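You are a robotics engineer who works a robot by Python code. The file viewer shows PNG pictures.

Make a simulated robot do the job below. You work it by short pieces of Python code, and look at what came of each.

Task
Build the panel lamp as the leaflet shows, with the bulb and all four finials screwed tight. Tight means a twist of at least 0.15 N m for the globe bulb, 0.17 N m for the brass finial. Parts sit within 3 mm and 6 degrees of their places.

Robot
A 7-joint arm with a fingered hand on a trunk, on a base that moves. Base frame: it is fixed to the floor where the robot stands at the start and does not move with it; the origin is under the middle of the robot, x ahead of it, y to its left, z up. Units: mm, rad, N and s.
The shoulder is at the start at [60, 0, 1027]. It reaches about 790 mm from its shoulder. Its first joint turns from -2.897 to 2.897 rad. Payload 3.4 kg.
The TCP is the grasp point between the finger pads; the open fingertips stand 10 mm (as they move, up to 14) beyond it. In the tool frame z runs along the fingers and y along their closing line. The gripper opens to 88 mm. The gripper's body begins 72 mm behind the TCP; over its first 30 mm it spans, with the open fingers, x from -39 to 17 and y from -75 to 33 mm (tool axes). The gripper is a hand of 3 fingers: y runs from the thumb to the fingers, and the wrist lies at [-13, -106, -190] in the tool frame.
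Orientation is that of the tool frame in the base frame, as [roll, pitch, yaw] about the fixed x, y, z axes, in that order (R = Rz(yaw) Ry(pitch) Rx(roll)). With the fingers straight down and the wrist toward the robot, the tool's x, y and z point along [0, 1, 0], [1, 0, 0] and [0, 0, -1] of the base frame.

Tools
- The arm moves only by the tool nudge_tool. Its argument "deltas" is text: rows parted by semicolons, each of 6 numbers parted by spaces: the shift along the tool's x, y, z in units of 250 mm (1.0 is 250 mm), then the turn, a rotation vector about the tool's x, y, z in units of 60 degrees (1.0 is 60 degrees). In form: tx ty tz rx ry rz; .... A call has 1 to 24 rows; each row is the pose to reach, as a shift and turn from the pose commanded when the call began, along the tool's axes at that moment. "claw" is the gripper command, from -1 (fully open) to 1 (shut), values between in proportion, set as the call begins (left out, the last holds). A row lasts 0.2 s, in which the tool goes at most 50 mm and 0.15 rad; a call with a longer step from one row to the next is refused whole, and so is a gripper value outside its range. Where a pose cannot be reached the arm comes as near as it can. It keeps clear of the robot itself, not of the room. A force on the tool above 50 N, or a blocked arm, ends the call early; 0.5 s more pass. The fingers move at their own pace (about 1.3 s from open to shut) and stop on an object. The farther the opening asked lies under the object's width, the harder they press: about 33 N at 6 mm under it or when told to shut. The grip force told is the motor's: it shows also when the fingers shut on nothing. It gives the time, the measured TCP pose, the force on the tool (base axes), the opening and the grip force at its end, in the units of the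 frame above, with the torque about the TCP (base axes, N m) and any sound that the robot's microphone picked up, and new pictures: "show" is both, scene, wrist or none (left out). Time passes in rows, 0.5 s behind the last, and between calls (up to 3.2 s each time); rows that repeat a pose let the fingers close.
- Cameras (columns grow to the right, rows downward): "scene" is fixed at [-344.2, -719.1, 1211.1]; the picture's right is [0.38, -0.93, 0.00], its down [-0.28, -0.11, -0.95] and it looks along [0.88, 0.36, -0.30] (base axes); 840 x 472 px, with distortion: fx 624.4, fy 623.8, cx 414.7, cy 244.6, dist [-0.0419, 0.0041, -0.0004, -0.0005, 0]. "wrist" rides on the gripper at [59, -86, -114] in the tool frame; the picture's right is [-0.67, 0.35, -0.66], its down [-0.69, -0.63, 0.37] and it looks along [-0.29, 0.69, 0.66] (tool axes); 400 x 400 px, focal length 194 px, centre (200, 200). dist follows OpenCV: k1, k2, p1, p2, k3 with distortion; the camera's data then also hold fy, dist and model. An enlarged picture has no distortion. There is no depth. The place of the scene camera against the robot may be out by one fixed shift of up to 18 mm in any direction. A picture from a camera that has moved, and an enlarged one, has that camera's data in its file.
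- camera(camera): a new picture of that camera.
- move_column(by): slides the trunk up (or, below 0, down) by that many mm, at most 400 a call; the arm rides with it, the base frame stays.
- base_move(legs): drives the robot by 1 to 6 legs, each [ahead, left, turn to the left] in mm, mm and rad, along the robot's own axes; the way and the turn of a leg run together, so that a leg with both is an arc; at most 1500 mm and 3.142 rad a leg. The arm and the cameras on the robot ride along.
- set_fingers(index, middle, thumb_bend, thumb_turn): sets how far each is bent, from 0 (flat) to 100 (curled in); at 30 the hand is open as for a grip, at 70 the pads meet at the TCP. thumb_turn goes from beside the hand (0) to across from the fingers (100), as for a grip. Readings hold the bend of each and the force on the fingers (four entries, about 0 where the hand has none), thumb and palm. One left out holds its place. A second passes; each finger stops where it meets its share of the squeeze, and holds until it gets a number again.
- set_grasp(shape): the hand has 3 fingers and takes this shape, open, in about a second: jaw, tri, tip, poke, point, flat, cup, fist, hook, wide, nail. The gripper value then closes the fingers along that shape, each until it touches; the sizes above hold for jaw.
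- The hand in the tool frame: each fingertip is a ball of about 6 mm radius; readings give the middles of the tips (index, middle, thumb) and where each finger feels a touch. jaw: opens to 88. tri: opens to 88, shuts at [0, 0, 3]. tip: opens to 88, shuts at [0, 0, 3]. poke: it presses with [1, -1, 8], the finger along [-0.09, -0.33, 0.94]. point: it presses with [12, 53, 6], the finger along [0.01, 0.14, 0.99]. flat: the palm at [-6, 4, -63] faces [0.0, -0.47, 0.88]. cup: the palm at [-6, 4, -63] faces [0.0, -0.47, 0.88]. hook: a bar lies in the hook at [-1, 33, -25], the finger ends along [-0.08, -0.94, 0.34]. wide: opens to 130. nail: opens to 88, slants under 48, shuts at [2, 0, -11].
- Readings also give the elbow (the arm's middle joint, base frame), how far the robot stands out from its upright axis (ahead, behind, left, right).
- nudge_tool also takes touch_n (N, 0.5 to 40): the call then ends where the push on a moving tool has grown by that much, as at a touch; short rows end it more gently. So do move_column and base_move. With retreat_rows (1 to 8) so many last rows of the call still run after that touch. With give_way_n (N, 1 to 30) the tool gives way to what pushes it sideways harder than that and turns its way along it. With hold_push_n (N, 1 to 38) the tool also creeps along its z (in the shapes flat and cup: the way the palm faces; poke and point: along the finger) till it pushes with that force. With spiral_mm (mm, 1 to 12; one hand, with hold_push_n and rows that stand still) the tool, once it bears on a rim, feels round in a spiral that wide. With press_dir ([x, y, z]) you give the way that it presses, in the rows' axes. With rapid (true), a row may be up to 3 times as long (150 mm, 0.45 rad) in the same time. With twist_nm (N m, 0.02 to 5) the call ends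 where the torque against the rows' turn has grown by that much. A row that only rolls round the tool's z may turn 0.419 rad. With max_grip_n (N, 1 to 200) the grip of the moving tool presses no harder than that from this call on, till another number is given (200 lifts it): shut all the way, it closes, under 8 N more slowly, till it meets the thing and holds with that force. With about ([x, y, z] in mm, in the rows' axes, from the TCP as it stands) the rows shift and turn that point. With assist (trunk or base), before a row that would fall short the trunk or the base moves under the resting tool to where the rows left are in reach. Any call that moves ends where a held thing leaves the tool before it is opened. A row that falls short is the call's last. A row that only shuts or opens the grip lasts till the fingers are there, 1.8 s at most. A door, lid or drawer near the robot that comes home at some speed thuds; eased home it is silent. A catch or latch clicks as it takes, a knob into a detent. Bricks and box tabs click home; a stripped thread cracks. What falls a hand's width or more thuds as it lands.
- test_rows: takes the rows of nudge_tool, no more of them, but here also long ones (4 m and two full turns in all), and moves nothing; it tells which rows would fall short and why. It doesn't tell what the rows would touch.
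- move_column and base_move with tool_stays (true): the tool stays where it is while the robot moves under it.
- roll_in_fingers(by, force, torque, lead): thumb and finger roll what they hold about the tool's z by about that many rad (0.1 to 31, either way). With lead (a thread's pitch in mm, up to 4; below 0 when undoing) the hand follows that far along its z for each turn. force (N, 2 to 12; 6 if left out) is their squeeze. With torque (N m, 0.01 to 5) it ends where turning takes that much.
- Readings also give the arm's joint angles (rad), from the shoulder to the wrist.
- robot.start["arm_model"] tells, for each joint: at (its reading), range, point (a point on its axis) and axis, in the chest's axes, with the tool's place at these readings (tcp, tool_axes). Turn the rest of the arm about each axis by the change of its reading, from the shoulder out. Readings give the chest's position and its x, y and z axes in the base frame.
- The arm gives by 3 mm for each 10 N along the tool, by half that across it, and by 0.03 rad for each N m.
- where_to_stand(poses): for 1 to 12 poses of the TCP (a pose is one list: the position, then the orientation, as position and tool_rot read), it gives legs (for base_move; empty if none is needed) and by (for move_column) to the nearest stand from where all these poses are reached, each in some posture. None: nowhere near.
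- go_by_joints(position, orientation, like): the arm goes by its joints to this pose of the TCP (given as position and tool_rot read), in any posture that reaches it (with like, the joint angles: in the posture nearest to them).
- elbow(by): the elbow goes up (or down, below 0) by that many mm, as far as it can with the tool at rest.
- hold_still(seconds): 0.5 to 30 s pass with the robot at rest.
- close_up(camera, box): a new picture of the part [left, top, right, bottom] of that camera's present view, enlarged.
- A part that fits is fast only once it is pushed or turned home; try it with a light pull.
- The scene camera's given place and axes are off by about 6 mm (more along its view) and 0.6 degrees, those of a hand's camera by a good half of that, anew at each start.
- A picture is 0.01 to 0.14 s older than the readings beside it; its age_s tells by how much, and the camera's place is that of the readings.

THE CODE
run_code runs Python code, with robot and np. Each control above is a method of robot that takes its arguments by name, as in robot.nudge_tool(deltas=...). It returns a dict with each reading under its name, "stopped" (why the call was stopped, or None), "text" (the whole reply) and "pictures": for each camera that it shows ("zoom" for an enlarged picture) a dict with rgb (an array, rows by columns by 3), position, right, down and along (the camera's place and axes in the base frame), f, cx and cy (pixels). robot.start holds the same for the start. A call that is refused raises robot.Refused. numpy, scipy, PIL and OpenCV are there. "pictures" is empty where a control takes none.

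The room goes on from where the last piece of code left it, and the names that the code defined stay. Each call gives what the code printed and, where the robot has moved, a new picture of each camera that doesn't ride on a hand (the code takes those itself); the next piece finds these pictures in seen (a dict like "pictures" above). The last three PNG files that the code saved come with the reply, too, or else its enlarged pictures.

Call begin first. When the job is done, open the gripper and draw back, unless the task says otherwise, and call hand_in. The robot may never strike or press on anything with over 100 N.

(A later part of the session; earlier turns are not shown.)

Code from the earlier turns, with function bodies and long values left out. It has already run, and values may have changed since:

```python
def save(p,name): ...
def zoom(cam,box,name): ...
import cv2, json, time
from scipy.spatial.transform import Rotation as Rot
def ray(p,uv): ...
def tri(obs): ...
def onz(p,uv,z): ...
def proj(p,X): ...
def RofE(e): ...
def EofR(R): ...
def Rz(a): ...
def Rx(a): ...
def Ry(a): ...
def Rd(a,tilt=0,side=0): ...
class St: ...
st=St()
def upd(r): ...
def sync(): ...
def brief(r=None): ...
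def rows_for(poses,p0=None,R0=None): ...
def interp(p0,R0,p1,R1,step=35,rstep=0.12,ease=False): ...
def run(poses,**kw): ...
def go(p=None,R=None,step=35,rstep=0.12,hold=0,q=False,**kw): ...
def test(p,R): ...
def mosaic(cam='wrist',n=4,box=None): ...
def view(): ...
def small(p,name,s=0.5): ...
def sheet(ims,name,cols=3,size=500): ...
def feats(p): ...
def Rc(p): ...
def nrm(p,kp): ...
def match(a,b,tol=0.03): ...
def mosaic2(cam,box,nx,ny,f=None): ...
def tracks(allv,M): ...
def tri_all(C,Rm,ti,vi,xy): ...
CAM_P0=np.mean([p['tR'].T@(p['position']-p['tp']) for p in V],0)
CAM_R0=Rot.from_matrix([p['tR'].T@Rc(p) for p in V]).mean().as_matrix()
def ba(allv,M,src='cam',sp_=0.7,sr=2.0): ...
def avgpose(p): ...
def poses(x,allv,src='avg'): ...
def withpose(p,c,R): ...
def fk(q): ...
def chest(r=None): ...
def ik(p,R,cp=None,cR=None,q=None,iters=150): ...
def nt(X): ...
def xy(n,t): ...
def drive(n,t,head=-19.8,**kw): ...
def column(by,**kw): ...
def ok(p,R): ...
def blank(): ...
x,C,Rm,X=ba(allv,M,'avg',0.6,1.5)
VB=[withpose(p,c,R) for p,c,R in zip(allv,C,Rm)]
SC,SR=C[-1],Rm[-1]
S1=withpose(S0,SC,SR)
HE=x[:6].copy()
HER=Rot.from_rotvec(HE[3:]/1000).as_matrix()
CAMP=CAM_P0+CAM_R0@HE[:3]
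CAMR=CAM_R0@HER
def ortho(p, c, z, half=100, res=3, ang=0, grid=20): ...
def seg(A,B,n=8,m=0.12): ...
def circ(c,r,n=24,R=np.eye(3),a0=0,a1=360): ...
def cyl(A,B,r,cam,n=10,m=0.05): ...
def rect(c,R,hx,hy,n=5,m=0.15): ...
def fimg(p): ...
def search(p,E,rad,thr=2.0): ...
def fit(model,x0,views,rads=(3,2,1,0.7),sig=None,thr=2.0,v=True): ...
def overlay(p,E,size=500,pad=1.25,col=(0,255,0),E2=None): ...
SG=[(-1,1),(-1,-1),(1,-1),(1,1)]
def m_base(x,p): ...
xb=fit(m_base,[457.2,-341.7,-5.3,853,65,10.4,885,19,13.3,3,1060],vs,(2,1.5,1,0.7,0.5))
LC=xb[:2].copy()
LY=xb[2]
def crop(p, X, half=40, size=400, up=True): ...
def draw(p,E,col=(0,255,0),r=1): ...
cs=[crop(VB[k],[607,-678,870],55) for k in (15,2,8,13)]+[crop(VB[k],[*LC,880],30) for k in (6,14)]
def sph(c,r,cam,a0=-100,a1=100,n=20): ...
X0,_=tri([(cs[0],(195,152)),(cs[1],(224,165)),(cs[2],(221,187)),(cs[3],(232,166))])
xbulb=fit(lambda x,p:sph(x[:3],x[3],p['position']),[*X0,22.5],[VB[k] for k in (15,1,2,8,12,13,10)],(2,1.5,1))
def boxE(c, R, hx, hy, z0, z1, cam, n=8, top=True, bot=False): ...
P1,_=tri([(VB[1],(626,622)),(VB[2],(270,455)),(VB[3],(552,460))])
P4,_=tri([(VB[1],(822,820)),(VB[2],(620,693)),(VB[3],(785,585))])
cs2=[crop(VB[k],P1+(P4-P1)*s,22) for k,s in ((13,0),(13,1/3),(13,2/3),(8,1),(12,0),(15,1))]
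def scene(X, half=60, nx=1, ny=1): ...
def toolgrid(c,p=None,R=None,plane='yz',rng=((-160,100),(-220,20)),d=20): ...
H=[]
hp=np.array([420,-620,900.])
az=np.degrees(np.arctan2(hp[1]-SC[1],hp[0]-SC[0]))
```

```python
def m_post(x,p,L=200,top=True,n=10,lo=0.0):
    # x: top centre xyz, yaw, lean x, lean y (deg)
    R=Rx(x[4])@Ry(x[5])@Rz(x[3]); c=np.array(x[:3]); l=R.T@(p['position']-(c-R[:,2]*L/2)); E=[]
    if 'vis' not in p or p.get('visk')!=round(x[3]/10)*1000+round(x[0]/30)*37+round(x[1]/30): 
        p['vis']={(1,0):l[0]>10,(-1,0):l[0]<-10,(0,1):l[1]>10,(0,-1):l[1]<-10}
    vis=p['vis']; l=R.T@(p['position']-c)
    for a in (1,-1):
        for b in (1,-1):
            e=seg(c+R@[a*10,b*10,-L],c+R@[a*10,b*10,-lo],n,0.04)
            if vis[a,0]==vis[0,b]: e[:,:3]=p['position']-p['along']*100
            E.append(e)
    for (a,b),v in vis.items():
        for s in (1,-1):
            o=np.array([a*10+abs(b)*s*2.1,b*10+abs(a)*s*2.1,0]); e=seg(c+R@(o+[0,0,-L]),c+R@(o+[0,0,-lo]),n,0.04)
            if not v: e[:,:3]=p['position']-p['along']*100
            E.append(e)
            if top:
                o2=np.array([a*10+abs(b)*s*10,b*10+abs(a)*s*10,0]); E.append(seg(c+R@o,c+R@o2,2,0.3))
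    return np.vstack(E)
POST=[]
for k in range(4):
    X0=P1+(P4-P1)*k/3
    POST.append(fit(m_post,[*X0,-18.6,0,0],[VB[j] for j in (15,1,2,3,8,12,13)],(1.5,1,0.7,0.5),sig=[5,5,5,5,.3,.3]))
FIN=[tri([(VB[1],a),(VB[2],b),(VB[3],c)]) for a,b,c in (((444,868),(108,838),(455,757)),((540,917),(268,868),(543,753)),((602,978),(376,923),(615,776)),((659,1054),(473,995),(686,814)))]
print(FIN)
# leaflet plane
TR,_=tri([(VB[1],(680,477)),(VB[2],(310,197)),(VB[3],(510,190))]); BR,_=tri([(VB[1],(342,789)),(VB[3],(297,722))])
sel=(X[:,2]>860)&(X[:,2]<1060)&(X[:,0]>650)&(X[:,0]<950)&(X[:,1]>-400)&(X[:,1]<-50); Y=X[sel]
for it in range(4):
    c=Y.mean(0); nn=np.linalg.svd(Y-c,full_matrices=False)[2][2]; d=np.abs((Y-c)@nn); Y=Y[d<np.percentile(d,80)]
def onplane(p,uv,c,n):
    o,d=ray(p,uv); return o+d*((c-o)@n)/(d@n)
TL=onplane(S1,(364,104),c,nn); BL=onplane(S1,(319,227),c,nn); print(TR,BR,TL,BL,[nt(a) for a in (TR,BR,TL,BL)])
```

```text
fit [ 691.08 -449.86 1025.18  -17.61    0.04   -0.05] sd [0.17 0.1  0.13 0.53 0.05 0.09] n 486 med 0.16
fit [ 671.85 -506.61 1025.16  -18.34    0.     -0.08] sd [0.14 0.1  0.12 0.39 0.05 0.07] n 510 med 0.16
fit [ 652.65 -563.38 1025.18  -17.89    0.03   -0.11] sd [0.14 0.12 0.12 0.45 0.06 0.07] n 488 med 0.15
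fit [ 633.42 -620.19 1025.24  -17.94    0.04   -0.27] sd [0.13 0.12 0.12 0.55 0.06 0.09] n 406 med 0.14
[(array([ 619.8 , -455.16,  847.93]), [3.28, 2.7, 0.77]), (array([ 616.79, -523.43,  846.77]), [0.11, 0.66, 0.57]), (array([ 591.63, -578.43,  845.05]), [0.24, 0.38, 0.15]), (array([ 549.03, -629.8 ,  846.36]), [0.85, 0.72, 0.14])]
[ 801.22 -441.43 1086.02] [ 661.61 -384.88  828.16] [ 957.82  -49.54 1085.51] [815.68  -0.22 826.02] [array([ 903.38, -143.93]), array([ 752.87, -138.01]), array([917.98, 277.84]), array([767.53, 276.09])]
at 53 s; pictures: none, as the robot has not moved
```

```python
def line(A,B,r,d=6):
    A=np.array(A,float);B=np.array(B,float); n=int(np.linalg.norm(B-A)/d)+2
    return np.c_[A+(B-A)*np.linspace(0,1,n)[:,None],np.full(n,r)]
def quad(A,B,C,D,r,d=12):
    A,B,C,D=[np.array(v,float) for v in (A,B,C,D)]; n=int(np.linalg.norm(D-A)/d)+2
    return np.vstack([line(A+(D-A)*s,B+(C-B)*s,r,d) for s in np.linspace(0,1,n)])
def L(a,b,z=0): return np.r_[LC+(Rz(LY)@[a,b,0])[:2],z]
OB={}
for nm,(a,b) in zip('ABCD',SG): OB['rod'+nm]=line(L(65*a,65*b,853),L(65*a,65*b,1058),3)
for k in range(4): OB['post%d'%k]=line([*POST[k][:2],835],[*POST[k][:2],1017],13)
OB['leaflet']=quad(BR,TR,TL,BL,4)
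OB['wall']=quad([*xy(1045,-900),800],[*xy(1045,-900),1500],[*xy(1045,700),1500],[*xy(1045,700),800],5,30)
OB['base']=quad(L(80,80,846),L(-80,80,846),L(-80,-80,846),L(80,-80,846),7,8)
OB['bulb']=np.array([[*xbulb[:3],23]])
OB['panels']=quad([*xy(450,120),920],[*xy(700,120),920],[*xy(700,400),920],[*xy(450,400),920],8,15)
def hand_spheres(w=88):
    h=w/2+6; k=(88-w)/88
    S=[line([0,-h,2],[0,-43+18*k,-16],7.5),line([0,-43+18*k,-16],[0,-36+6*k,-40],10),line([0,-36+6*k,-42],[0,-30,-68],14)]
    for x0,x1 in ((5,11),(-9,-14)):
        S+=[line([x0,h,3],[(x0+x1)/2,54-32*k,-12],7.5),line([(x0+x1)/2,54-32*k,-12],[x1,53-24*k,-30],9),line([x1,53-24*k,-30],[x1,28,-62],10)]
    S+=[line([5,15,-70],[0,-30,-95],16),line([-12,15,-70],[-16,-30,-95],16)]
    S+=[line([-13,-54,-121],[-13,-87,-165],37),[[-13,-106,-190,50]]]
    S+=[line([22,-62,-118],[50,-78,-118],10),[[64,-88,-116,19]],line([60,-95,-136],[20,-65,-140],5)]
    return np.vstack(S)
def clear(p,R,w=88,skip=(),q=None,arm=True,cp=None,cR=None,extra=None):
    S=hand_spheres(w); S=np.c_[p+S[:,:3]@R.T,S[:,3]]; parts={'hand':S}
    e=0
    if arm:
        if cp is None: cp,cR=chest()
        q,e=ik(p,R,cp,cR,q); _,_,pts,_=fk(q); pts=pts@cR.T+cp
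        parts['arm']=np.vstack([line(pts[1],pts[3],62,20),line(pts[3],pts[4],60,20),line(pts[4],pts[5],50,20)])
    if extra is not None: parts['held']=np.c_[p+extra[:,:3]@R.T,extra[:,3]]
    out={}
    for pn,S in parts.items():
        best=((S[:,2]-S[:,3]).min()-821,'table')
        for nm,O in OB.items():
            if nm in skip: continue
            d=(np.linalg.norm(S[:,None,:3]-O[None,:,:3],axis=2)-S[:,None,3]-O[None,:,3]).min()
            if d<best[0]: best=(d,nm)
        out[pn]=(round(float(best[0]),1),best[1])
    return out,q,e
def check(wps,w=88,skip=(),extra=None,v=True):
    p,R=st.p,st.R; q=np.array(st.last['joint angles']); allok=True
    for p1,R1 in wps:
        worst={}; em=0
        for pp,RR in interp(p,R,p1,R1,15,0.1):
            o,q,e=clear(pp,RR,w,skip,q,extra=extra); em=max(em,e)
            for k,val in o.items():
                if k not in worst or val[0]<worst[k][0]: worst[k]=val
        if v: print(np.round(p1),worst,'ikerr %.1f'%em,np.round(q,2))
        allok&= em<3 and worst['arm'][0]>12 and worst['hand'][0]>0
        p,R=np.array(p1,float),R1
    return allok
print(clear(st.mp,st.mR))
for tilt in (0,15,20,25,30,35):
    print(tilt,[clear(np.r_[LC,925],Rd(LY+a,tilt),56,arm=False)[0]['hand'][0] for a in range(-45,46,10)])
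```

```text
({'hand': (66.2, 'rodB'), 'arm': (66.2, 'rodB')}, array([-1.74, -1.  , -1.89,  2.06, -1.87,  1.16,  1.88]), np.float64(0.005030164588614878))
0 [-13.5, -3.6, 3.5, -8.0, -3.7, 6.5, -4.4, -13.7, -17.7, -13.5]
15 [26.5, 27.1, 23.3, 8.6, -5.7, -14.2, -3.9, 10.5, 23.9, 26.5]
20 [28.6, 25.8, 25.8, 19.2, 6.5, -3.7, -5.0, 3.9, 16.4, 28.6]
25 [20.6, 24.8, 24.9, 28.7, 19.1, 8.5, 1.7, 2.3, 9.8, 20.6]
30 [13.3, 22.3, 22.7, 27.2, 31.7, 20.9, 11.8, 6.4, 7.0, 13.3]
35 [9.1, 14.4, 19.9, 23.7, 24.7, 26.8, 23.1, 14.4, 9.1, 9.1]
at 53 s; pictures: none, as the robot has not moved
```

```python
go(hp+[0,0,120],Rd(-60),q=True); go([440,-600,1130],Rd(-20,15))
cs=[ortho(VB[k],xy(280,-230),z,(160,200),1.2,-19.8,40) for k,z in ((12,860),(13,860),(11,860))]
sheet(cs,'a.png',3,480)
for z in (840,860,880,900): print(z,nt(onz(S1,(350,318),z)))
cp,cR=chest(); cp2=np.r_[xy(200,-330),cp[2]]
for a in range(-70,41,15):
    o,q,e=clear(xbulb[:3],Rd(a,15),75,('bulb',),cp=cp2,cR=cR); print(a,o,round(e,1),np.round(q,2))
```

```text
t 56.6 p [439.5, -598.8, 1132.2] yaw -19.9 z [-0.244, 0.085, -0.966] F [-0.7, 0.2, 0.5] M [-0.03, 0.01, -0.02] w 87.7 g 0.0 stop None
840 [ 460.04 -168.75]
860 [ 430.51 -202.66]
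880 [ 400.98 -236.57]
900 [ 371.45 -270.48]
-70 {'hand': (-16.6, 'post3'), 'arm': (42.0, 'post3')} 0.0 [-2.35 -1.21 -2.01  1.33 -1.49  1.17  1.39]
-55 {'hand': (-2.9, 'post3'), 'arm': (50.4, 'post3')} 0.0 [-2.29 -1.23 -1.96  1.36 -1.5   1.1   1.13]
-40 {'hand': (13.6, 'post3'), 'arm': (58.5, 'post3')} 0.0 [-2.24 -1.27 -1.91  1.37 -1.49  1.04  0.83]
-25 {'hand': (31.0, 'post3'), 'arm': (65.9, 'post3')} 0.1 [-2.21 -1.33 -1.85  1.35 -1.45  1.02  0.51]
-10 {'hand': (28.7, 'post3'), 'arm': (72.3, 'post3')} 0.1 [-2.19 -1.39 -1.78  1.3  -1.4   1.04  0.16]
5 {'hand': (19.8, 'post3'), 'arm': (77.4, 'post3')} 0.0 [-2.2  -1.45 -1.72  1.22 -1.34  1.09 -0.18]
20 {'hand': (7.6, 'post3'), 'arm': (81.0, 'post3')} 0.1 [-2.25 -1.45 -1.74  1.13 -1.2   1.13 -0.53]
35 {'hand': (-6.4, 'post3'), 'arm': (83.0, 'post3')} 0.0 [-2.31 -1.45 -1.77  1.   -1.07  1.21 -0.87]
at 57 s; pictures: scene, a.png
```

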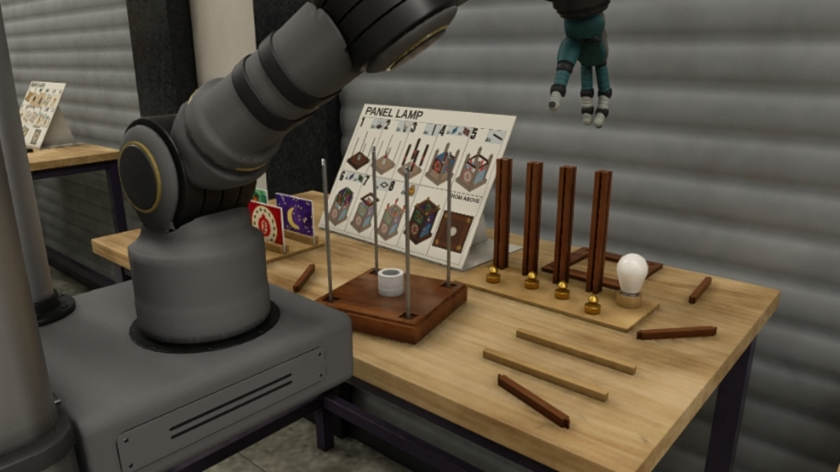

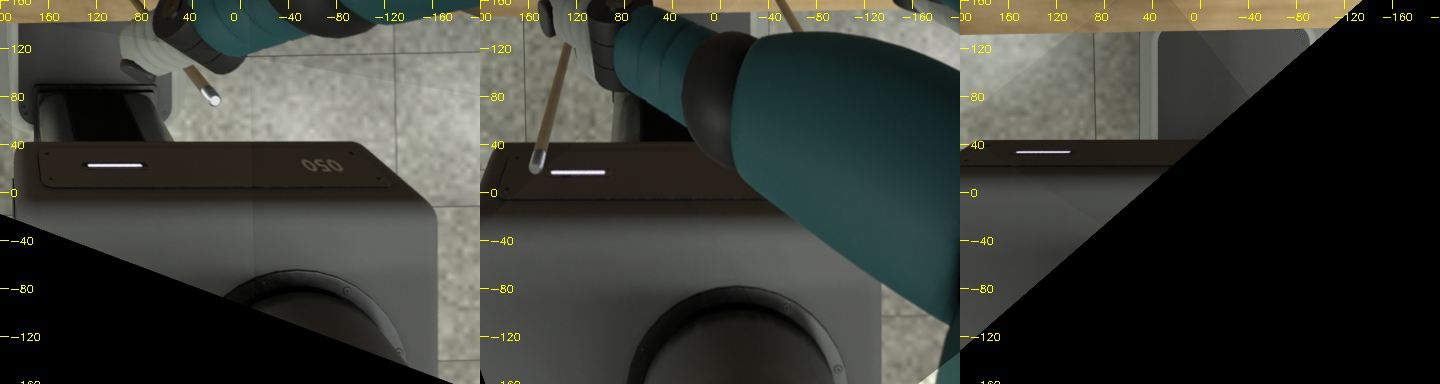

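```python
print(st.last['joint angles'],st.last['elbow'])
def nice(p,R,cp=None,cR=None,q3=0.0):
    if cp is None: cp,cR=chest()
    w=cR.T@(np.array(p)+R@[-13,-106,-190]-cp)-[60,0,0]; best=None
    for q5,q6 in ((0,1.2),(1,1.0),(-1,1.0)):
        q=np.array([-np.arctan2(w[1],w[0]),0.4,q3,1.3,q5,q6,0.0])
        for k in range(4):
            q,e=ik(p,R,cp,cR,q)
            if k<3: q[0]+=(q3-q[2])*np.cos(q[1]); q[2]=q3
        c=e+abs(q[2]-q3)*5+abs(q[4])+(5 if q[5]<0 else 0)
        if best is None or c<best[0]: best=(c,q,e)
    return best[1],best[2]
def jpath(q1):
    cp,cR=chest(); qa=np.array(st.last['joint angles'])
    for s in np.linspace(0,1,9):
        q=qa+(q1-qa)*s; a,B,_,_=fk(q); print(np.round(cR@a+cp),clear(cR@a+cp,cR@B,q=q)[0])
go([440,-560,1230],Rd(-30,15))
print(st.last['joint angles'],st.last['elbow'])
qn,e=nice(st.p,st.R); print(qn,e); jpath(qn)
```

```text
[-1.677, -1.021, -1.314, 1.466, -1.089, 1.463, 0.147] [100.7, -508.4, 1236.5]
t 58.0 p [440.3, -559.9, 1228.9] yaw -29.8 z [-0.222, 0.132, -0.966] F [0.4, -0.3, -0.3] M [0.02, 0.01, 0.01] w 87.7 g 0.1 stop None
[-1.761, -0.812, -1.246, 1.251, -0.995, 1.658, 0.312] [124.8, -472.1, 1287.3]
[ 0.43  0.14  0.    1.25  0.09  1.38 -0.25] 0.008034648820105026
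[ 440. -559. 1229.] {'hand': (216.5, 'rodB'), 'arm': (215.0, 'table')}
[ 397. -558. 1290.] {'hand': (262.3, 'rodB'), 'arm': (215.0, 'table')}
[ 370. -540. 1335.] {'hand': (294.0, 'rodB'), 'arm': (215.0, 'table')}
[ 362. -516. 1360.] {'hand': (308.7, 'rodB'), 'arm': (215.0, 'table')}
[ 372. -498. 1364.] {'hand': (306.1, 'rodB'), 'arm': (215.0, 'table')}
[ 393. -492. 1348.] {'hand': (289.3, 'rodB'), 'arm': (215.0, 'table')}
[ 417. -503. 1317.] {'hand': (263.5, 'rodB'), 'arm': (215.0, 'table')}
[ 434. -527. 1275.] {'hand': (236.2, 'rodC'), 'arm': (215.0, 'table')}
[ 440. -560. 1230.] {'hand': (217.3, 'rodB'), 'arm': (215.0, 'table')}
at 58 s; pictures: scene
```

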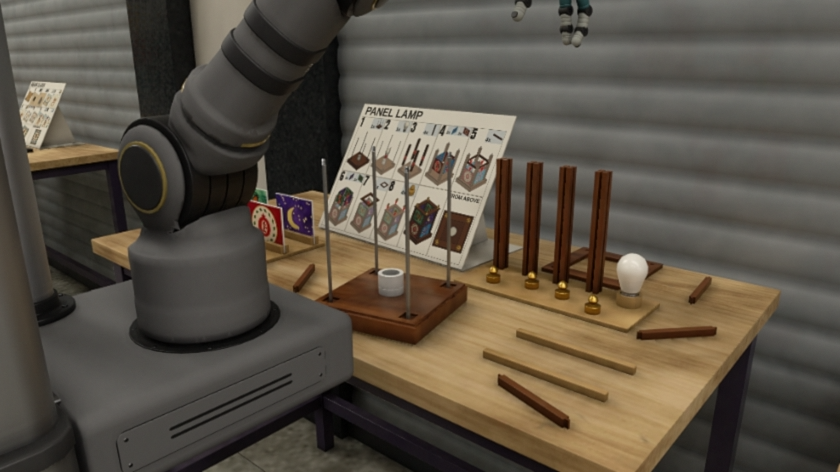

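```python
def byjoints(p=None,R=None,q=None):
    p=st.p if p is None else np.array(p,float); R=st.R if R is None else R
    if q is None: q,e=nice(p,R)
    r=upd(robot.go_by_joints(position=[float(v) for v in p],orientation=[float(v) for v in EofR(R)],like=[float(v) for v in q]))
    st.p=p.copy(); st.R=R.copy(); brief(r); print(r['joint angles'])
    if r['stopped']: sync()
byjoints(q=qn)
drive(195,-260)
Rg=Rd(-20,15); G=xbulb[:3]-Rg@[-1,0,2]
check([(G+[0,0,250],Rg),(G+[0,0,70],Rg),(G,Rg)],80,('bulb',))
```

```text
t 61.5 p [439.6, -558.4, 1228.7] yaw -30.1 z [-0.225, 0.13, -0.966] F [-0.8, 0.0, 0.3] M [0.01, 0.01, 0.01] w 87.7 g 0.0 stop None
[0.309, 0.145, -0.134, 1.241, 0.117, 1.386, -0.255]
t 62.7 p [469.7, -600.8, 1230.2] yaw -30.2 z [-0.225, 0.129, -0.966] F [-0.5, 0.4, -0.5] M [-0.03, 0.04, 0.0] w 87.7 g 0.1 stop None
base [ 192.74 -259.34] -19.68157282393099 1096.7 [95.8, -311.4, -0.34]
[ 599. -676. 1140.] {'hand': (106.5, 'post3'), 'arm': (101.9, 'rodB')} ikerr 2.7 [ 0.36  0.99 -0.07  0.24  0.2   1.55 -0.35]
[ 599. -676.  960.] {'hand': (33.9, 'post3'), 'arm': (110.4, 'rodB')} ikerr 0.3 [ 0.34  0.84 -0.05  1.08  0.22  0.87 -0.47]
[ 599. -676.  890.] {'hand': (32.6, 'post3'), 'arm': (68.6, 'post3')} ikerr 0.2 [ 0.35  0.95 -0.03  1.12  0.24  0.72 -0.51]
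at 63 s; pictures: scene
```

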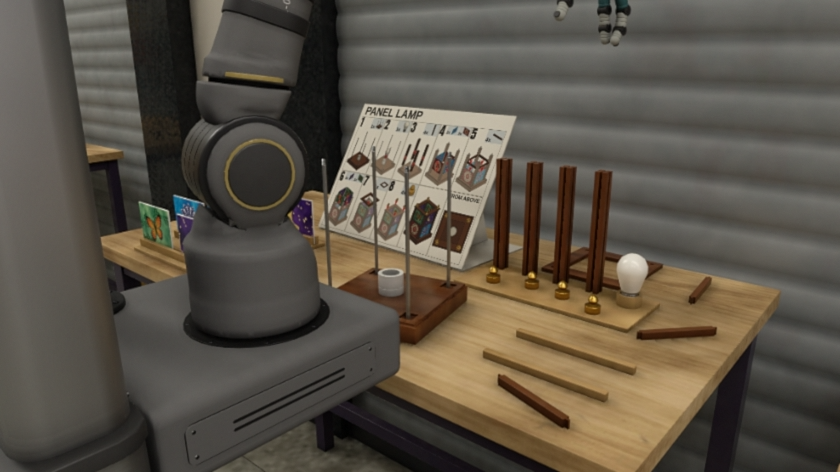

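```python
def wrist(X=None,half=60,n=1):
    # sharp wrist picture round X, with the corrected camera pose
    base=dict(position=st.mp+st.mR@CAMP,right=st.mR@CAMR[:,0],down=st.mR@CAMR[:,1],along=st.mR@CAMR[:,2],f=194.2,cx=200,cy=200)
    if X is None: box=[0,0,400,400]
    else:
        uv=proj(base,X); a=half*194.2/((np.array(X)-base['position'])@base['along']); a=min(max(a,20*n),200)
        uv=np.clip(uv,a,400-a); box=[uv[0]-a,uv[1]-a,uv[0]+a,uv[1]+a]
    p=mosaic2('wrist',box,n,n); c,R=avgpose(p)
    p['ep']=c-R@CAM_R0.T@CAM_P0; p['eR']=R@CAM_R0.T   # best guess of the tool's pose
    return withpose(p,c+R@HE[:3],R@HER)
def claw(w): return float(np.clip(1-2*w/88,-1,1))
def grip(w,n=4,**kw):
    r=run([(st.p,st.R)]*n,claw=claw(w),**kw); brief(r); print('   ff',r['finger forces'],'tips',r['fingertips'],'bend',r['bend']); return r
def look(X,half=60,name='a.png',size=500):
    w=wrist(X,half*1.3); s=scene(X,(half*1.8,half*1.1)); sheet([crop(w,X,half,size),crop(s,X,half,size)],name,2,size); return w,s
wps=[(np.r_[560,-680,1090],Rg),(G+[0,0,70],Rg)]
if check(wps,80):
    for p_,R_ in wps: go(p_,R_,claw=claw(72))
    go(G,Rg,step=15,touch_n=4)
    print(st.last['fingertips'])
    w,s=look(xbulb[:3],60)
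```

```text
[ 560 -680 1090] {'hand': (75.6, 'post3'), 'arm': (149.7, 'rodB')} ikerr 0.3 [ 0.38  0.64 -0.09  1.    0.23  1.16 -0.49]
[ 599. -676.  960.] {'hand': (33.9, 'post3'), 'arm': (120.6, 'rodB')} ikerr 0.2 [ 0.33  0.84 -0.07  1.08  0.24  0.87 -0.48]
t 64.6 p [559.6, -682.9, 1089.8] yaw -20.2 z [-0.243, 0.092, -0.966] F [0.6, -0.4, -0.5] M [0.03, -0.03, 0.04] w 70.7 g 0.0 stop None
t 66.0 p [599.0, -677.7, 960.9] yaw -20.2 z [-0.244, 0.093, -0.965] F [0.2, 0.4, 0.0] M [-0.03, 0.02, 0.0] w 70.7 g 0.1 stop None
t 69.9 p [598.9, -676.6, 888.9] yaw -20.3 z [-0.244, 0.092, -0.965] F [0.4, 0.4, -0.3] M [0.0, 0.0, 0.02] w 70.7 g 0.0 stop None
[[4.4, 41.8, 3.2], [-8.9, 42.5, 3.1], [-0.2, -43.0, 1.8]]
at 70 s; pictures: scene, a.png
```

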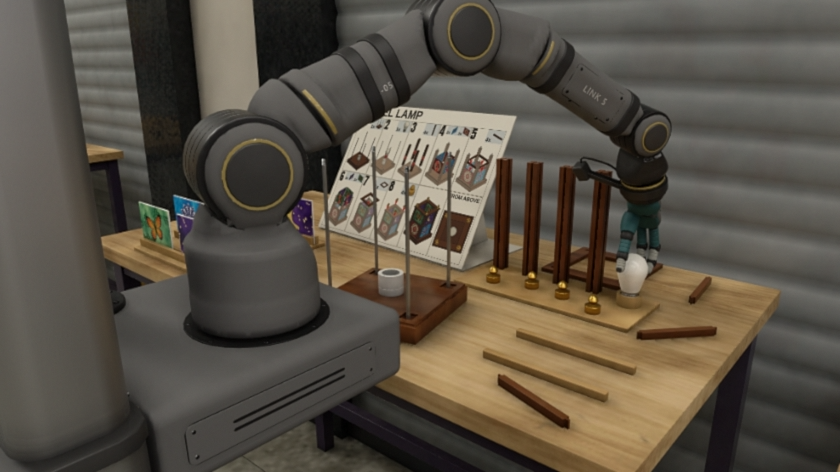

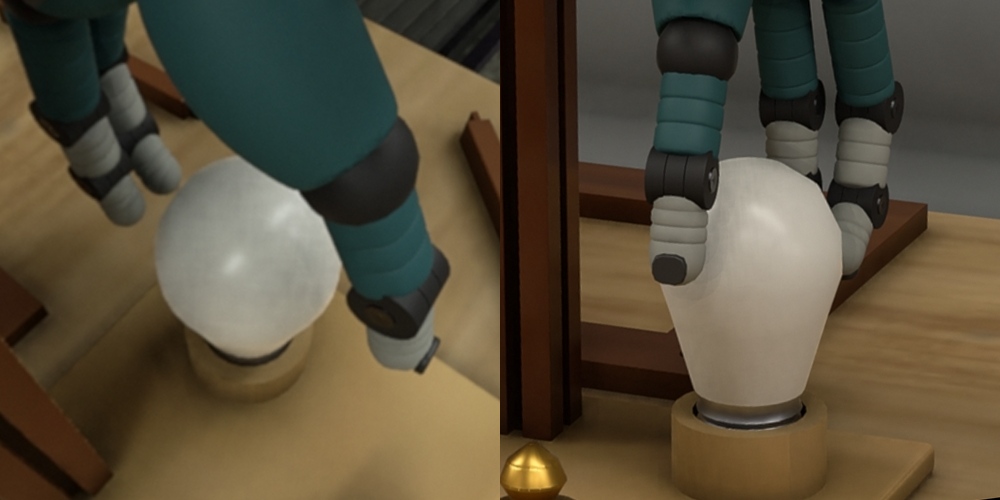

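```python
go(G+[0,0,-2],Rg,q=True)
grip(0,8,max_grip_n=12)
print(st.last['text'])
go(st.p+[0,0,10],step=4); go(st.p+[0,0,35],step=8)
w,s=look(xbulb[:3]+[0,0,25],65)
```

```text
t 73.2 p [599.1, -677.4, 888.5] yaw -20.2 z [-0.243, 0.092, -0.966] F [0.2, 0.0, 0.2] M [0.0, 0.02, 0.01] w 38.1 g 9.0 stop None
   ff [4.9, 2.6, 0.0, 0.0, 7.3, 0.1] tips [[5.1, 23.7, 3.5], [-9.4, 24.8, 3.2], [0.3, -27.7, 2.5]] bend [53.0, 54.0, 51.0, 100.0]
clock: 73.2
position: [599.1, -677.4, 888.5]
tool_rot: [-2.879, -0.002, 1.218]
force: [0.2, 0.0, 0.2]
mean force: [0.04, -0.02, 0.08]
moment: [0.0, 0.02, 0.01]
grip_width: 38.1
gripper_force: 9.0
shape: jaw
bend: [53.0, 54.0, 51.0, 100.0]
finger forces: [4.9, 2.6, 0.0, 0.0, 7.3, 0.1]
fingertips: [[5.1, 23.7, 3.5], [-9.4, 24.8, 3.2], [0.3, -27.7, 2.5]]
touch: [[4.2, 20.7, 2.7], [-8.4, 20.1, 3.2], [-0.5, -24.3, 3.1]]
joint angles: [0.347, 0.958, -0.042, 1.114, 0.251, 0.726, -0.513]
elbow: [330.7, -480.1, 1219.2]
joints allow a turn about the tool's z of: [1.396, -0.524]
trunk travel left (down, up): [-570.0, 20.0]
robot x, y, heading: [95.8, -311.4, -0.34]
stands out: [659.0, 272.0, 275.0, 280.0]
chest position: [93.7, -309.3, 1096.7]
chest axes: [[0.9416, -0.3368, 0.0], [0.3368, 0.9416, -0.0002], [0.0001, 0.0002, 1.0]]
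t 74.4 p [599.5, -678.7, 898.2] yaw -20.3 z [-0.243, 0.093, -0.965] F [0.6, 0.0, 0.5] M [0.03, -0.01, -0.02] w 38.1 g 8.6 stop None
t 75.8 p [598.4, -678.0, 934.1] yaw -20.1 z [-0.244, 0.092, -0.965] F [-0.4, 0.9, 0.4] M [-0.01, 0.0, 0.0] w 38.1 g 8.4 stop None
at 76 s; pictures: scene, a.png
```

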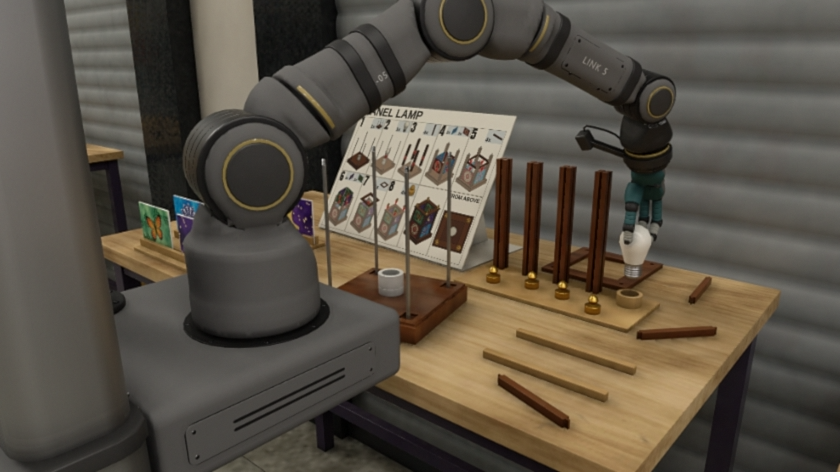

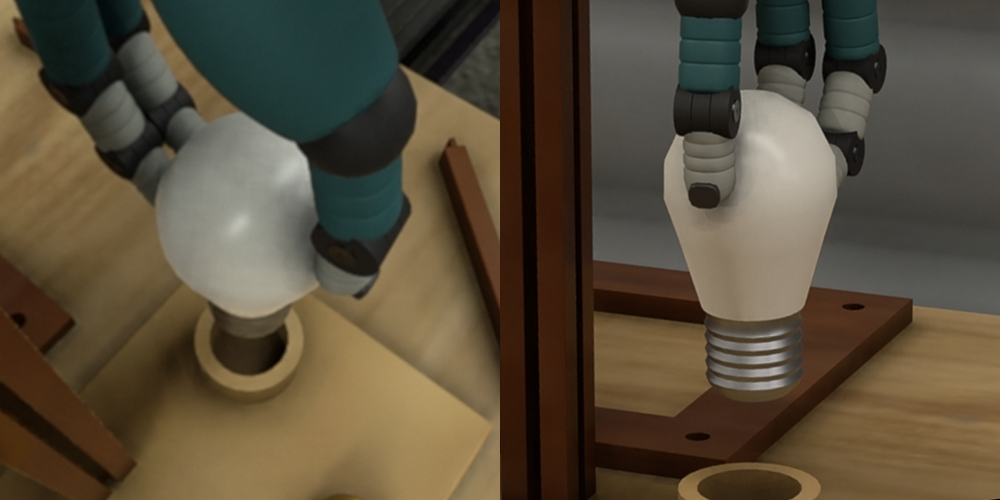

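```python
def cone(c,ax,z0,r0,z1,r1,cam,n=6):
    al=np.arctan2(r1-r0,z1-z0); A=c+ax*(z0-r0/np.tan(al)); v=cam-A; h=v@ax; u=v-ax*h; D=np.linalg.norm(u); u/=D; w=np.cross(ax,u)
    cp=np.clip(np.tan(al)*h/D,-1,1); sp_=np.sqrt(1-cp*cp)
    return np.vstack([seg(c+ax*z0+r0*(cp*u+k*sp_*w),c+ax*z1+r1*(cp*u+k*sp_*w),n) for k in (1,-1)])
def m_bulb(x,p):
    c=np.array(x[:3]); R=Rx(x[3])@Ry(x[4]); ax=R[:,2]; cam=p['position']
    return np.vstack([sph(c,22.4,cam,-105,105,30),cone(c,ax,-36,x[5],-8,x[6],cam,8),cyl(c-ax*55,c-ax*40,x[7],cam,8)])
x0=[*(st.mp+st.mR@[-1,-2,2.5]),0,0,13.3,21,12.3]
xh=fit(m_bulb,x0,[w,s],(2.5,1.5,1,0.7),sig=[3,3,3,3,3,1,1,.5])
BT=w['eR'].T@(xh[:3]-w['ep']); BA=w['eR'].T@(Rx(xh[3])@Ry(xh[4]))[:,2]; print(BT,BA)
sheet([overlay(p,m_bulb(xh,p),450) for p in (w,s)],'a.png',2,450)
held=np.array([[*BT,23],[*(BT-BA*30),16],[*(BT-BA*50),14]])
del OB['bulb']
wps=[(np.r_[575,-680,1040],Rg),(np.r_[530,-620,1160],Rg)]
if check(wps,40,extra=held):
    for p_,R_ in wps: go(p_,R_,step=25)
    drive(130,-190)
    Ri=Rd(LY-33,15)
    check([(np.r_[LC,1160],Ri),(np.r_[LC,925],Ri)],40,extra=held)
```

```text
fit [ 597.73 -677.17  932.88   -1.27   -0.15   13.14   21.44   12.6 ] sd [0.21 0.13 0.22 0.26 0.48 0.25 0.24 0.14] n 97 med 0.11
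[-0.35 -1.19  1.19] [ 0.02 -0.27 -0.96]
[ 575 -680 1040] {'hand': (33.7, 'post3'), 'arm': (111.6, 'post3'), 'held': (32.5, 'post3')} ikerr 0.2 [ 0.37  0.7  -0.07  1.06  0.22  1.04 -0.49]
[ 530 -620 1160] {'hand': (52.1, 'post3'), 'arm': (146.5, 'rodB'), 'held': (54.5, 'post3')} ikerr 0.2 [ 0.32  0.35 -0.08  1.2   0.18  1.24 -0.41]
t 77.3 p [574.5, -680.0, 1040.3] yaw -20.4 z [-0.245, 0.092, -0.965] F [-0.4, -0.1, 0.3] M [0.02, -0.03, -0.01] w 38.1 g 8.4 stop None
t 79.1 p [529.6, -621.0, 1161.7] yaw -20.4 z [-0.245, 0.092, -0.965] F [0.1, 0.3, 0.3] M [0.05, 0.0, 0.01] w 37.3 g 8.4 stop None
t 80.5 p [492.7, -533.7, 1162.6] yaw -20.4 z [-0.245, 0.092, -0.965] F [-0.4, -0.7, -1.6] M [0.03, 0.02, 0.02] w 37.3 g 7.9 stop None
base [ 130.38 -189.44] -19.68156759028613 1095.6 [59.9, -224.2, -0.343]
[ 457. -342. 1160.] {'hand': (85.8, 'rodC'), 'arm': (212.9, 'table'), 'held': (52.8, 'rodC')} ikerr 0.0 [ 0.04 -0.17  0.12  1.81 -0.14  1.15  0.44]
[ 457. -342.  925.] {'hand': (30.9, 'rodC'), 'arm': (38.7, 'rodA'), 'held': (7.4, 'base')} ikerr 0.0 [ 0.03  0.15  0.12  2.28 -0.45  0.39  0.81]
at 80 s; pictures: scene, a.png
```

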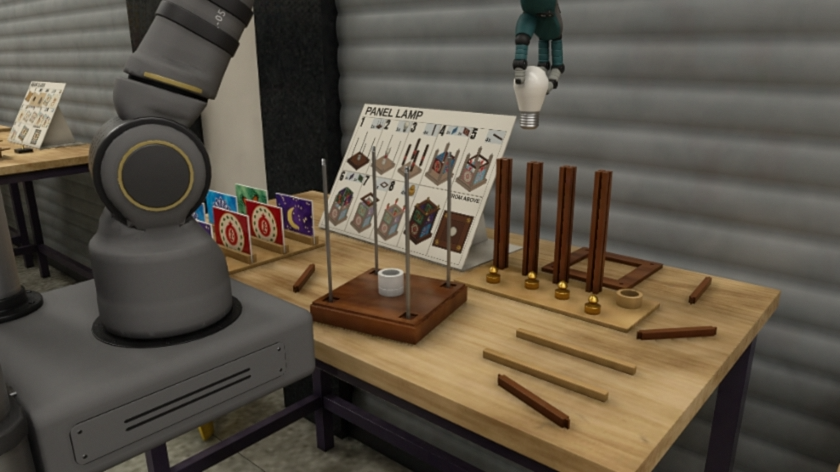

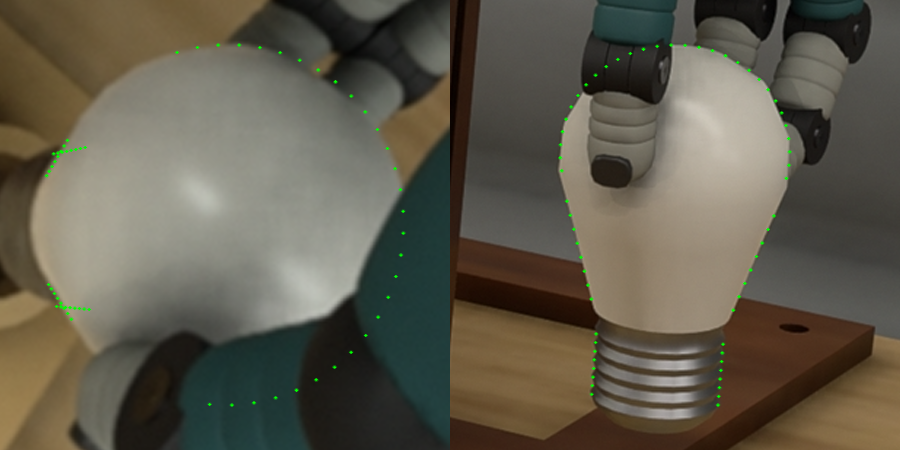

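```python
drive(70,-190)
def align(ax_tool,R):
    # smallest turn of R that puts ax_tool straight up
    a=R@ax_tool; v=np.cross(a,[0,0,1.]); return Rot.from_rotvec(v/(np.linalg.norm(v)+1e-12)*np.arcsin(min(1,np.linalg.norm(v)))).as_matrix()@R
Ri=align(BA,Rd(LY-30,15))
wps=[(np.r_[LC,1150]-Ri@BT,Ri),(np.r_[LC,962]-Ri@BT,Ri)]
if check(wps,40,extra=held):
    for p_,R_ in wps: go(p_,R_,step=20)
    print(st.last['fingertips'],st.last['finger forces'])
    w,s=look(np.r_[LC,925],65)
```

```text
t 81.8 p [436.8, -513.3, 1162.4] yaw -20.4 z [-0.245, 0.092, -0.965] F [0.3, -0.1, 1.2] M [-0.03, 0.01, -0.01] w 37.3 g 8.7 stop None
base [  70.8  -188.67] -19.681568750773582 1096.5 [2.6, -202.4, -0.343]
[ 458. -343. 1151.] {'hand': (85.7, 'rodC'), 'arm': (213.8, 'table'), 'held': (61.5, 'rodB')} ikerr 0.3 [-0.01  0.06  0.04  1.6  -0.11  1.12  0.36]
[ 458. -343.  963.] {'hand': (29.0, 'rodC'), 'arm': (76.0, 'rodA'), 'held': (45.1, 'base')} ikerr 0.0 [-0.03  0.25  0.02  1.99 -0.2   0.54  0.48]
t 84.0 p [459.2, -343.7, 1150.8] yaw -35.0 z [-0.208, 0.171, -0.963] F [-1.0, -0.2, -1.1] M [-0.01, 0.01, 0.02] w 38.0 g 8.5 stop None
t 86.5 p [458.7, -342.1, 962.8] yaw -35.1 z [-0.209, 0.173, -0.963] F [-0.3, -0.6, -0.8] M [0.03, 0.01, 0.0] w 38.1 g 8.6 stop None
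[[5.1, 23.7, 3.5], [-9.4, 23.7, 3.1], [0.0, -28.3, 2.3]] [5.1, 2.6, 0.0, 0.0, 6.9, 0.0]
at 86 s; pictures: scene, a.png
```

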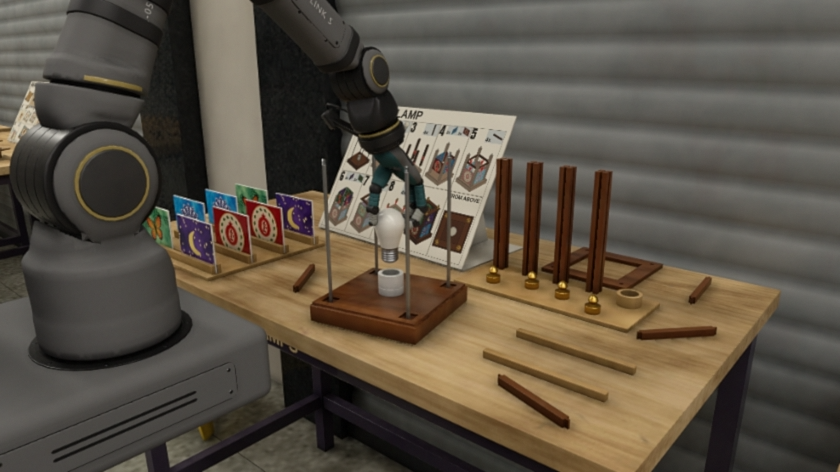

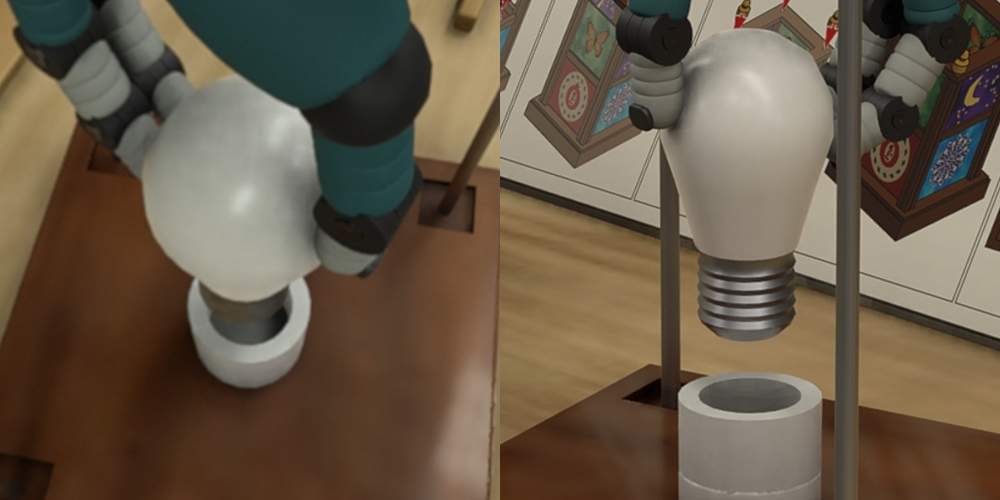

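```python
def m_bulb(x,p):
    c=np.array(x[:3]); R=Rx(x[3])@Ry(x[4]); ax=R[:,2]; cam=p['position']
    E=[sph(c,22.4,cam,-105,105,30),cone(c,ax,-36,13.15,-8,21.4,cam,8),cyl(c-ax*55,c-ax*40,12.6,cam,8)]
    if p['cam']=='wrist':
        v=R.T@(cam-c); a=np.degrees(np.arctan2(v[1],v[0]))
        E=[sph(c,22.4,cam,-120,120,40),circ(c-ax*x[5],13.15,10,R,a-50,a+60),circ(c-ax*x[6],12.6,10,R,a-60,a+70),cyl(c-ax*55,c-ax*49,12.6,cam,3)]
    else:
        v=R.T@(cam-c); a=np.degrees(np.arctan2(v[1],v[0]))
        E+=[circ(c-ax*x[5],13.15,10,R,a-50,a+60)]
    return np.vstack(E)
xh=fit(m_bulb,[*(w['ep']+w['eR']@BT),0,0,36.5,56],[w,s],(2,1.5,1,0.7),sig=[3,3,3,3,3,1,1.5])
print('off',xh[:2]-LC, 'tip off',(xh[:3]-58*(Rx(xh[3])@Ry(xh[4]))[:,2])[:2]-LC, w['eR'].T@(xh[:3]-w['ep']))
sheet([overlay(p,np.vstack([m_bulb(xh,p),circ([*LC,885],19.1),circ([*LC,885],13.3)]),500,1.1) for p in (w,s)],'a.png',2,500)
```

```text
fit [ 457.16 -340.74  961.24    0.38   -1.26   35.25   54.88] sd [0.21 0.18 0.19 0.33 0.34 0.26 0.88] n 114 med 0.13
off [0.3  1.36] tip off [1.58 1.75] [ 0.06 -1.22  1.2 ]
at 86 s; pictures: a.png
```

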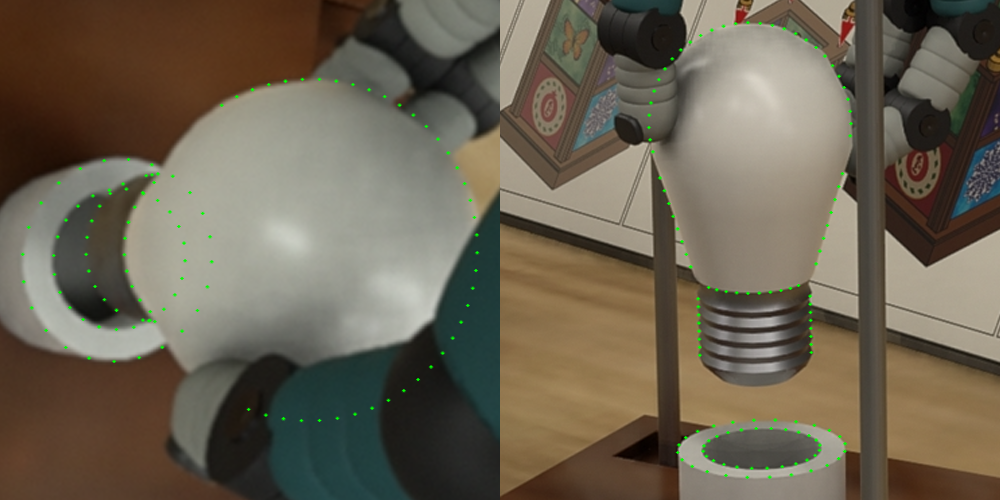

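```python
def shift(d,rot=None,about=None,**kw):
    # move the commanded pose by d, and turn it by the matrix rot about the point 'about'
    p=st.p.copy(); R=st.R.copy()
    if rot is not None:
        a=p if about is None else np.array(about,float); p=a+rot@(p-a); R=rot@R
    return go(p+np.array(d,float),R,**kw)
shift([-0.4,-1.3,-10],Rx(-0.3)@Ry(0.9),step=5)
s=scene([*LC,915],(90,60)); w=wrist([*LC,925],70)
xh=fit(m_bulb,[*(w['ep']+w['eR']@BT),0,0,35.3,55],[w,s],(2,1.5,1,0.7),sig=[3,3,3,3,3,.3,.5])
print('off',xh[:2]-LC, 'tip off',(xh[:3]-58*(Rx(xh[3])@Ry(xh[4]))[:,2])[:2]-LC)
```

```text
t 87.4 p [458.6, -344.4, 952.1] yaw -35.1 z [-0.215, 0.167, -0.962] F [-0.1, 0.3, -0.2] M [0.0, -0.02, 0.01] w 38.1 g 7.5 stop None
fit [ 456.94 -343.04  951.27    0.11   -0.9    35.2    54.94] sd [0.21 0.2  0.19 0.35 0.38 0.2  0.46] n 110 med 0.14
off [ 0.08 -0.94] tip off [ 0.99 -0.83]
at 87 s; pictures: scene, 393_zoom.png, 394_zoom.png
```

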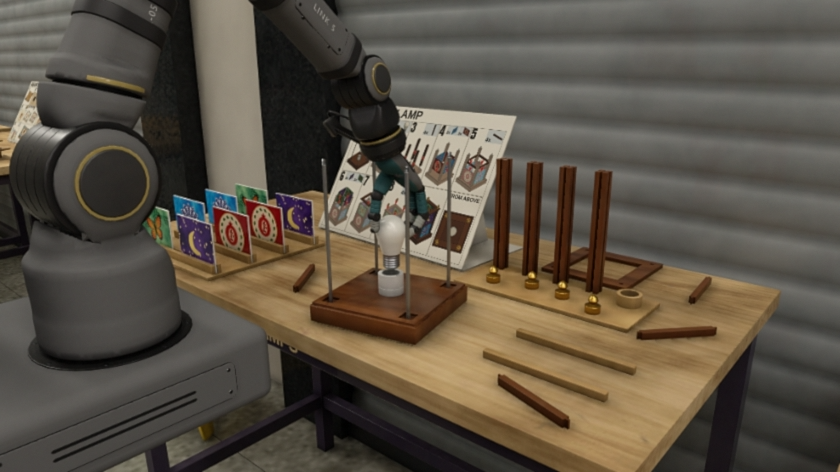

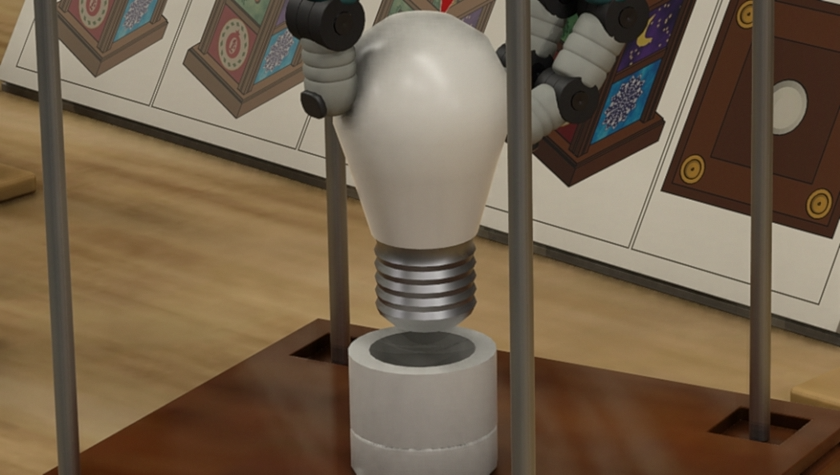

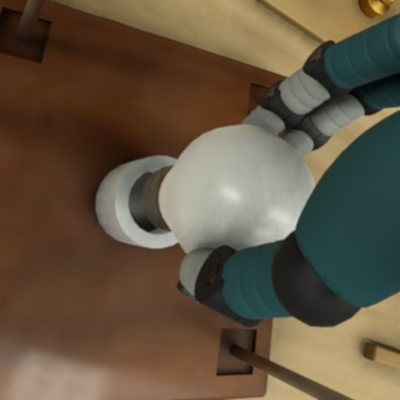

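```python
shift([-0.4,0.4,-28],step=2,touch_n=3)
r=upd(robot.hold_still(seconds=1)); print(r.get('mean force'),r['position'])
w,s=look(np.r_[LC,910],55)
```

```text
t 90.1 p [458.3, -343.6, 934.2] yaw -35.0 z [-0.216, 0.168, -0.962] F [1.4, 0.8, -1.1] M [0.01, 0.03, 0.04] w 37.7 g 9.7 stop stopped in row 11: the force on the tool changed by as much as was asked; the commanded pose now lies on the row's line, as far along as the tool got
[1.2, 1.66, -1.06] [458.2, -343.6, 934.1]
at 91 s; pictures: scene, a.png
```

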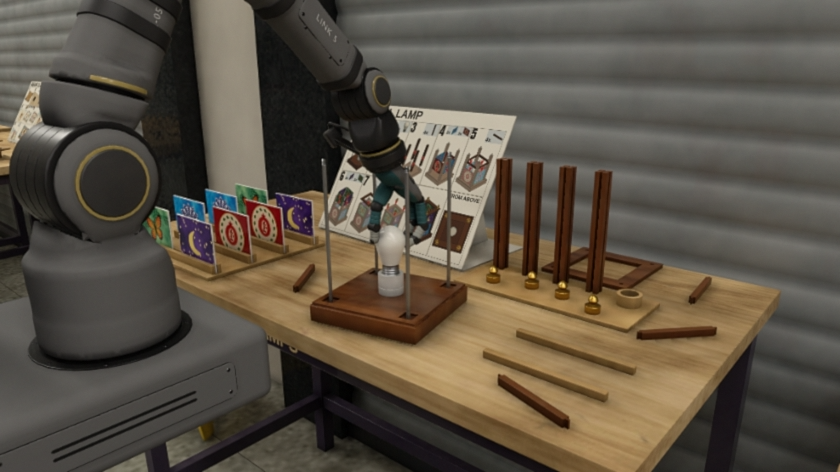

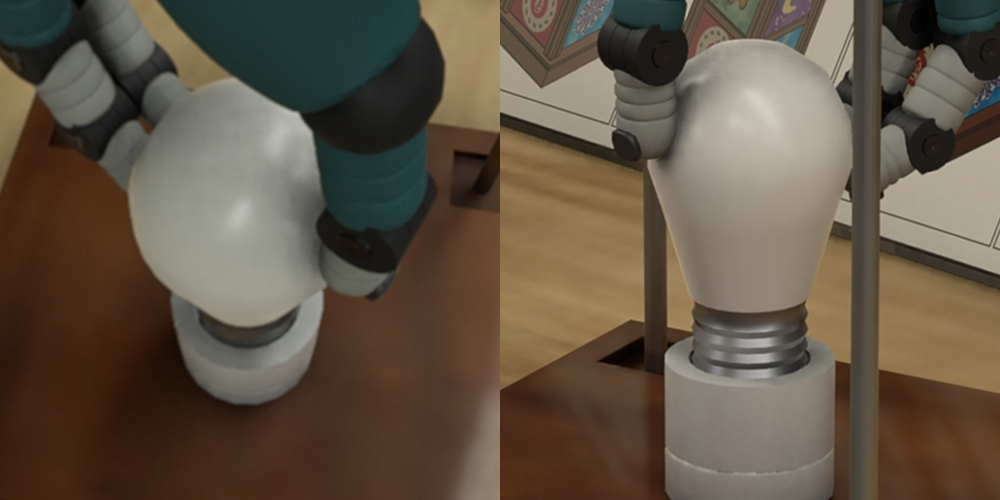

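```python
import re
def run(poses,**kw):
    r=None
    for i in range(0,len(poses),24):
        ch=poses[i:i+24]; p0,R0=st.p.copy(),st.R.copy()
        r=upd(robot.nudge_tool(deltas=rows_for(ch),**kw))
        if r['stopped']:
            if 'on the row' in r['stopped']:
                pts=[(p0,R0)]+list(ch); best=None
                for (a,Ra),(b,Rb) in zip(pts[:-1],pts[1:]):
                    for pp,RR in interp(np.array(a,float),Ra,b,Rb,0.1,0.002):
                        d=np.linalg.norm(pp-st.mp)**2+(100*np.linalg.norm(Rot.from_matrix(RR@st.mR.T).as_rotvec()))**2
                        if best is None or d<best[0]: best=(d,pp,RR)
                st.p,st.R=best[1],best[2]
            else: sync()
            return r
        st.p=np.array(ch[-1][0],float); st.R=ch[-1][1].copy()
    return r
def fitbulb(z):
    s=scene([*LC,z-25],(90,60)); w=wrist([*LC,z-10],60)
    xh=fit(m_bulb,[*LC,z,0,0,35.3,55],[w,s],(2,1.5,1,0.7),sig=[3,3,3,3,3,.1,.5],v=False); print('bulb off',xh[:2]-LC,'z %.2f'%xh[2],'lean',xh[3:5]); return xh,w,s
xh,w,s=fitbulb(933)
def turn(axis,deg,pitch,step=6,hold=2,**kw):
    # clockwise from above for deg>0, following the thread
    n=max(1,int(np.ceil(abs(deg)/step))); a=np.r_[axis[:2],0]; ps=[]
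    for k in range(1,n+1):
        Q=Rz(-deg*k/n); ps.append((a+Q@(st.p-a)-[0,0,pitch*deg*k/n/360],Q@st.R))
    r=run(ps+[ps[-1]]*hold,**kw); brief(r); return r
r=turn(LC,22,3.6,3,4,twist_nm=0.1); print(r.get('mean force'))
xh,w,s=fitbulb(933); blank()
```

```text
bulb off [0.63 0.51] z 934.78 lean [-0.56  0.53]
t 93.5 p [457.2, -343.5, 935.6] yaw -57.3 z [-0.14, 0.238, -0.961] F [1.8, 1.2, 1.2] M [0.04, 0.03, 0.02] w 37.3 g 12.4 stop None
[1.11, 1.79, -0.39]
bulb off [0.68 0.34] z 934.66 lean [-0.5   1.19]
at 94 s; pictures: scene, z.png
```

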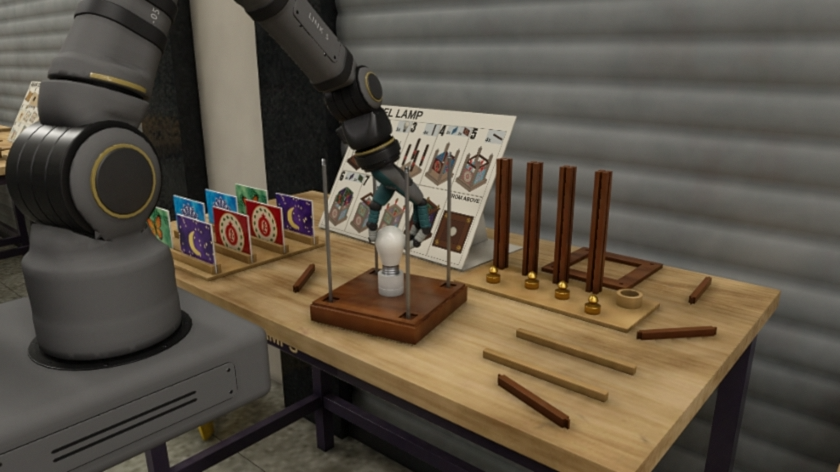

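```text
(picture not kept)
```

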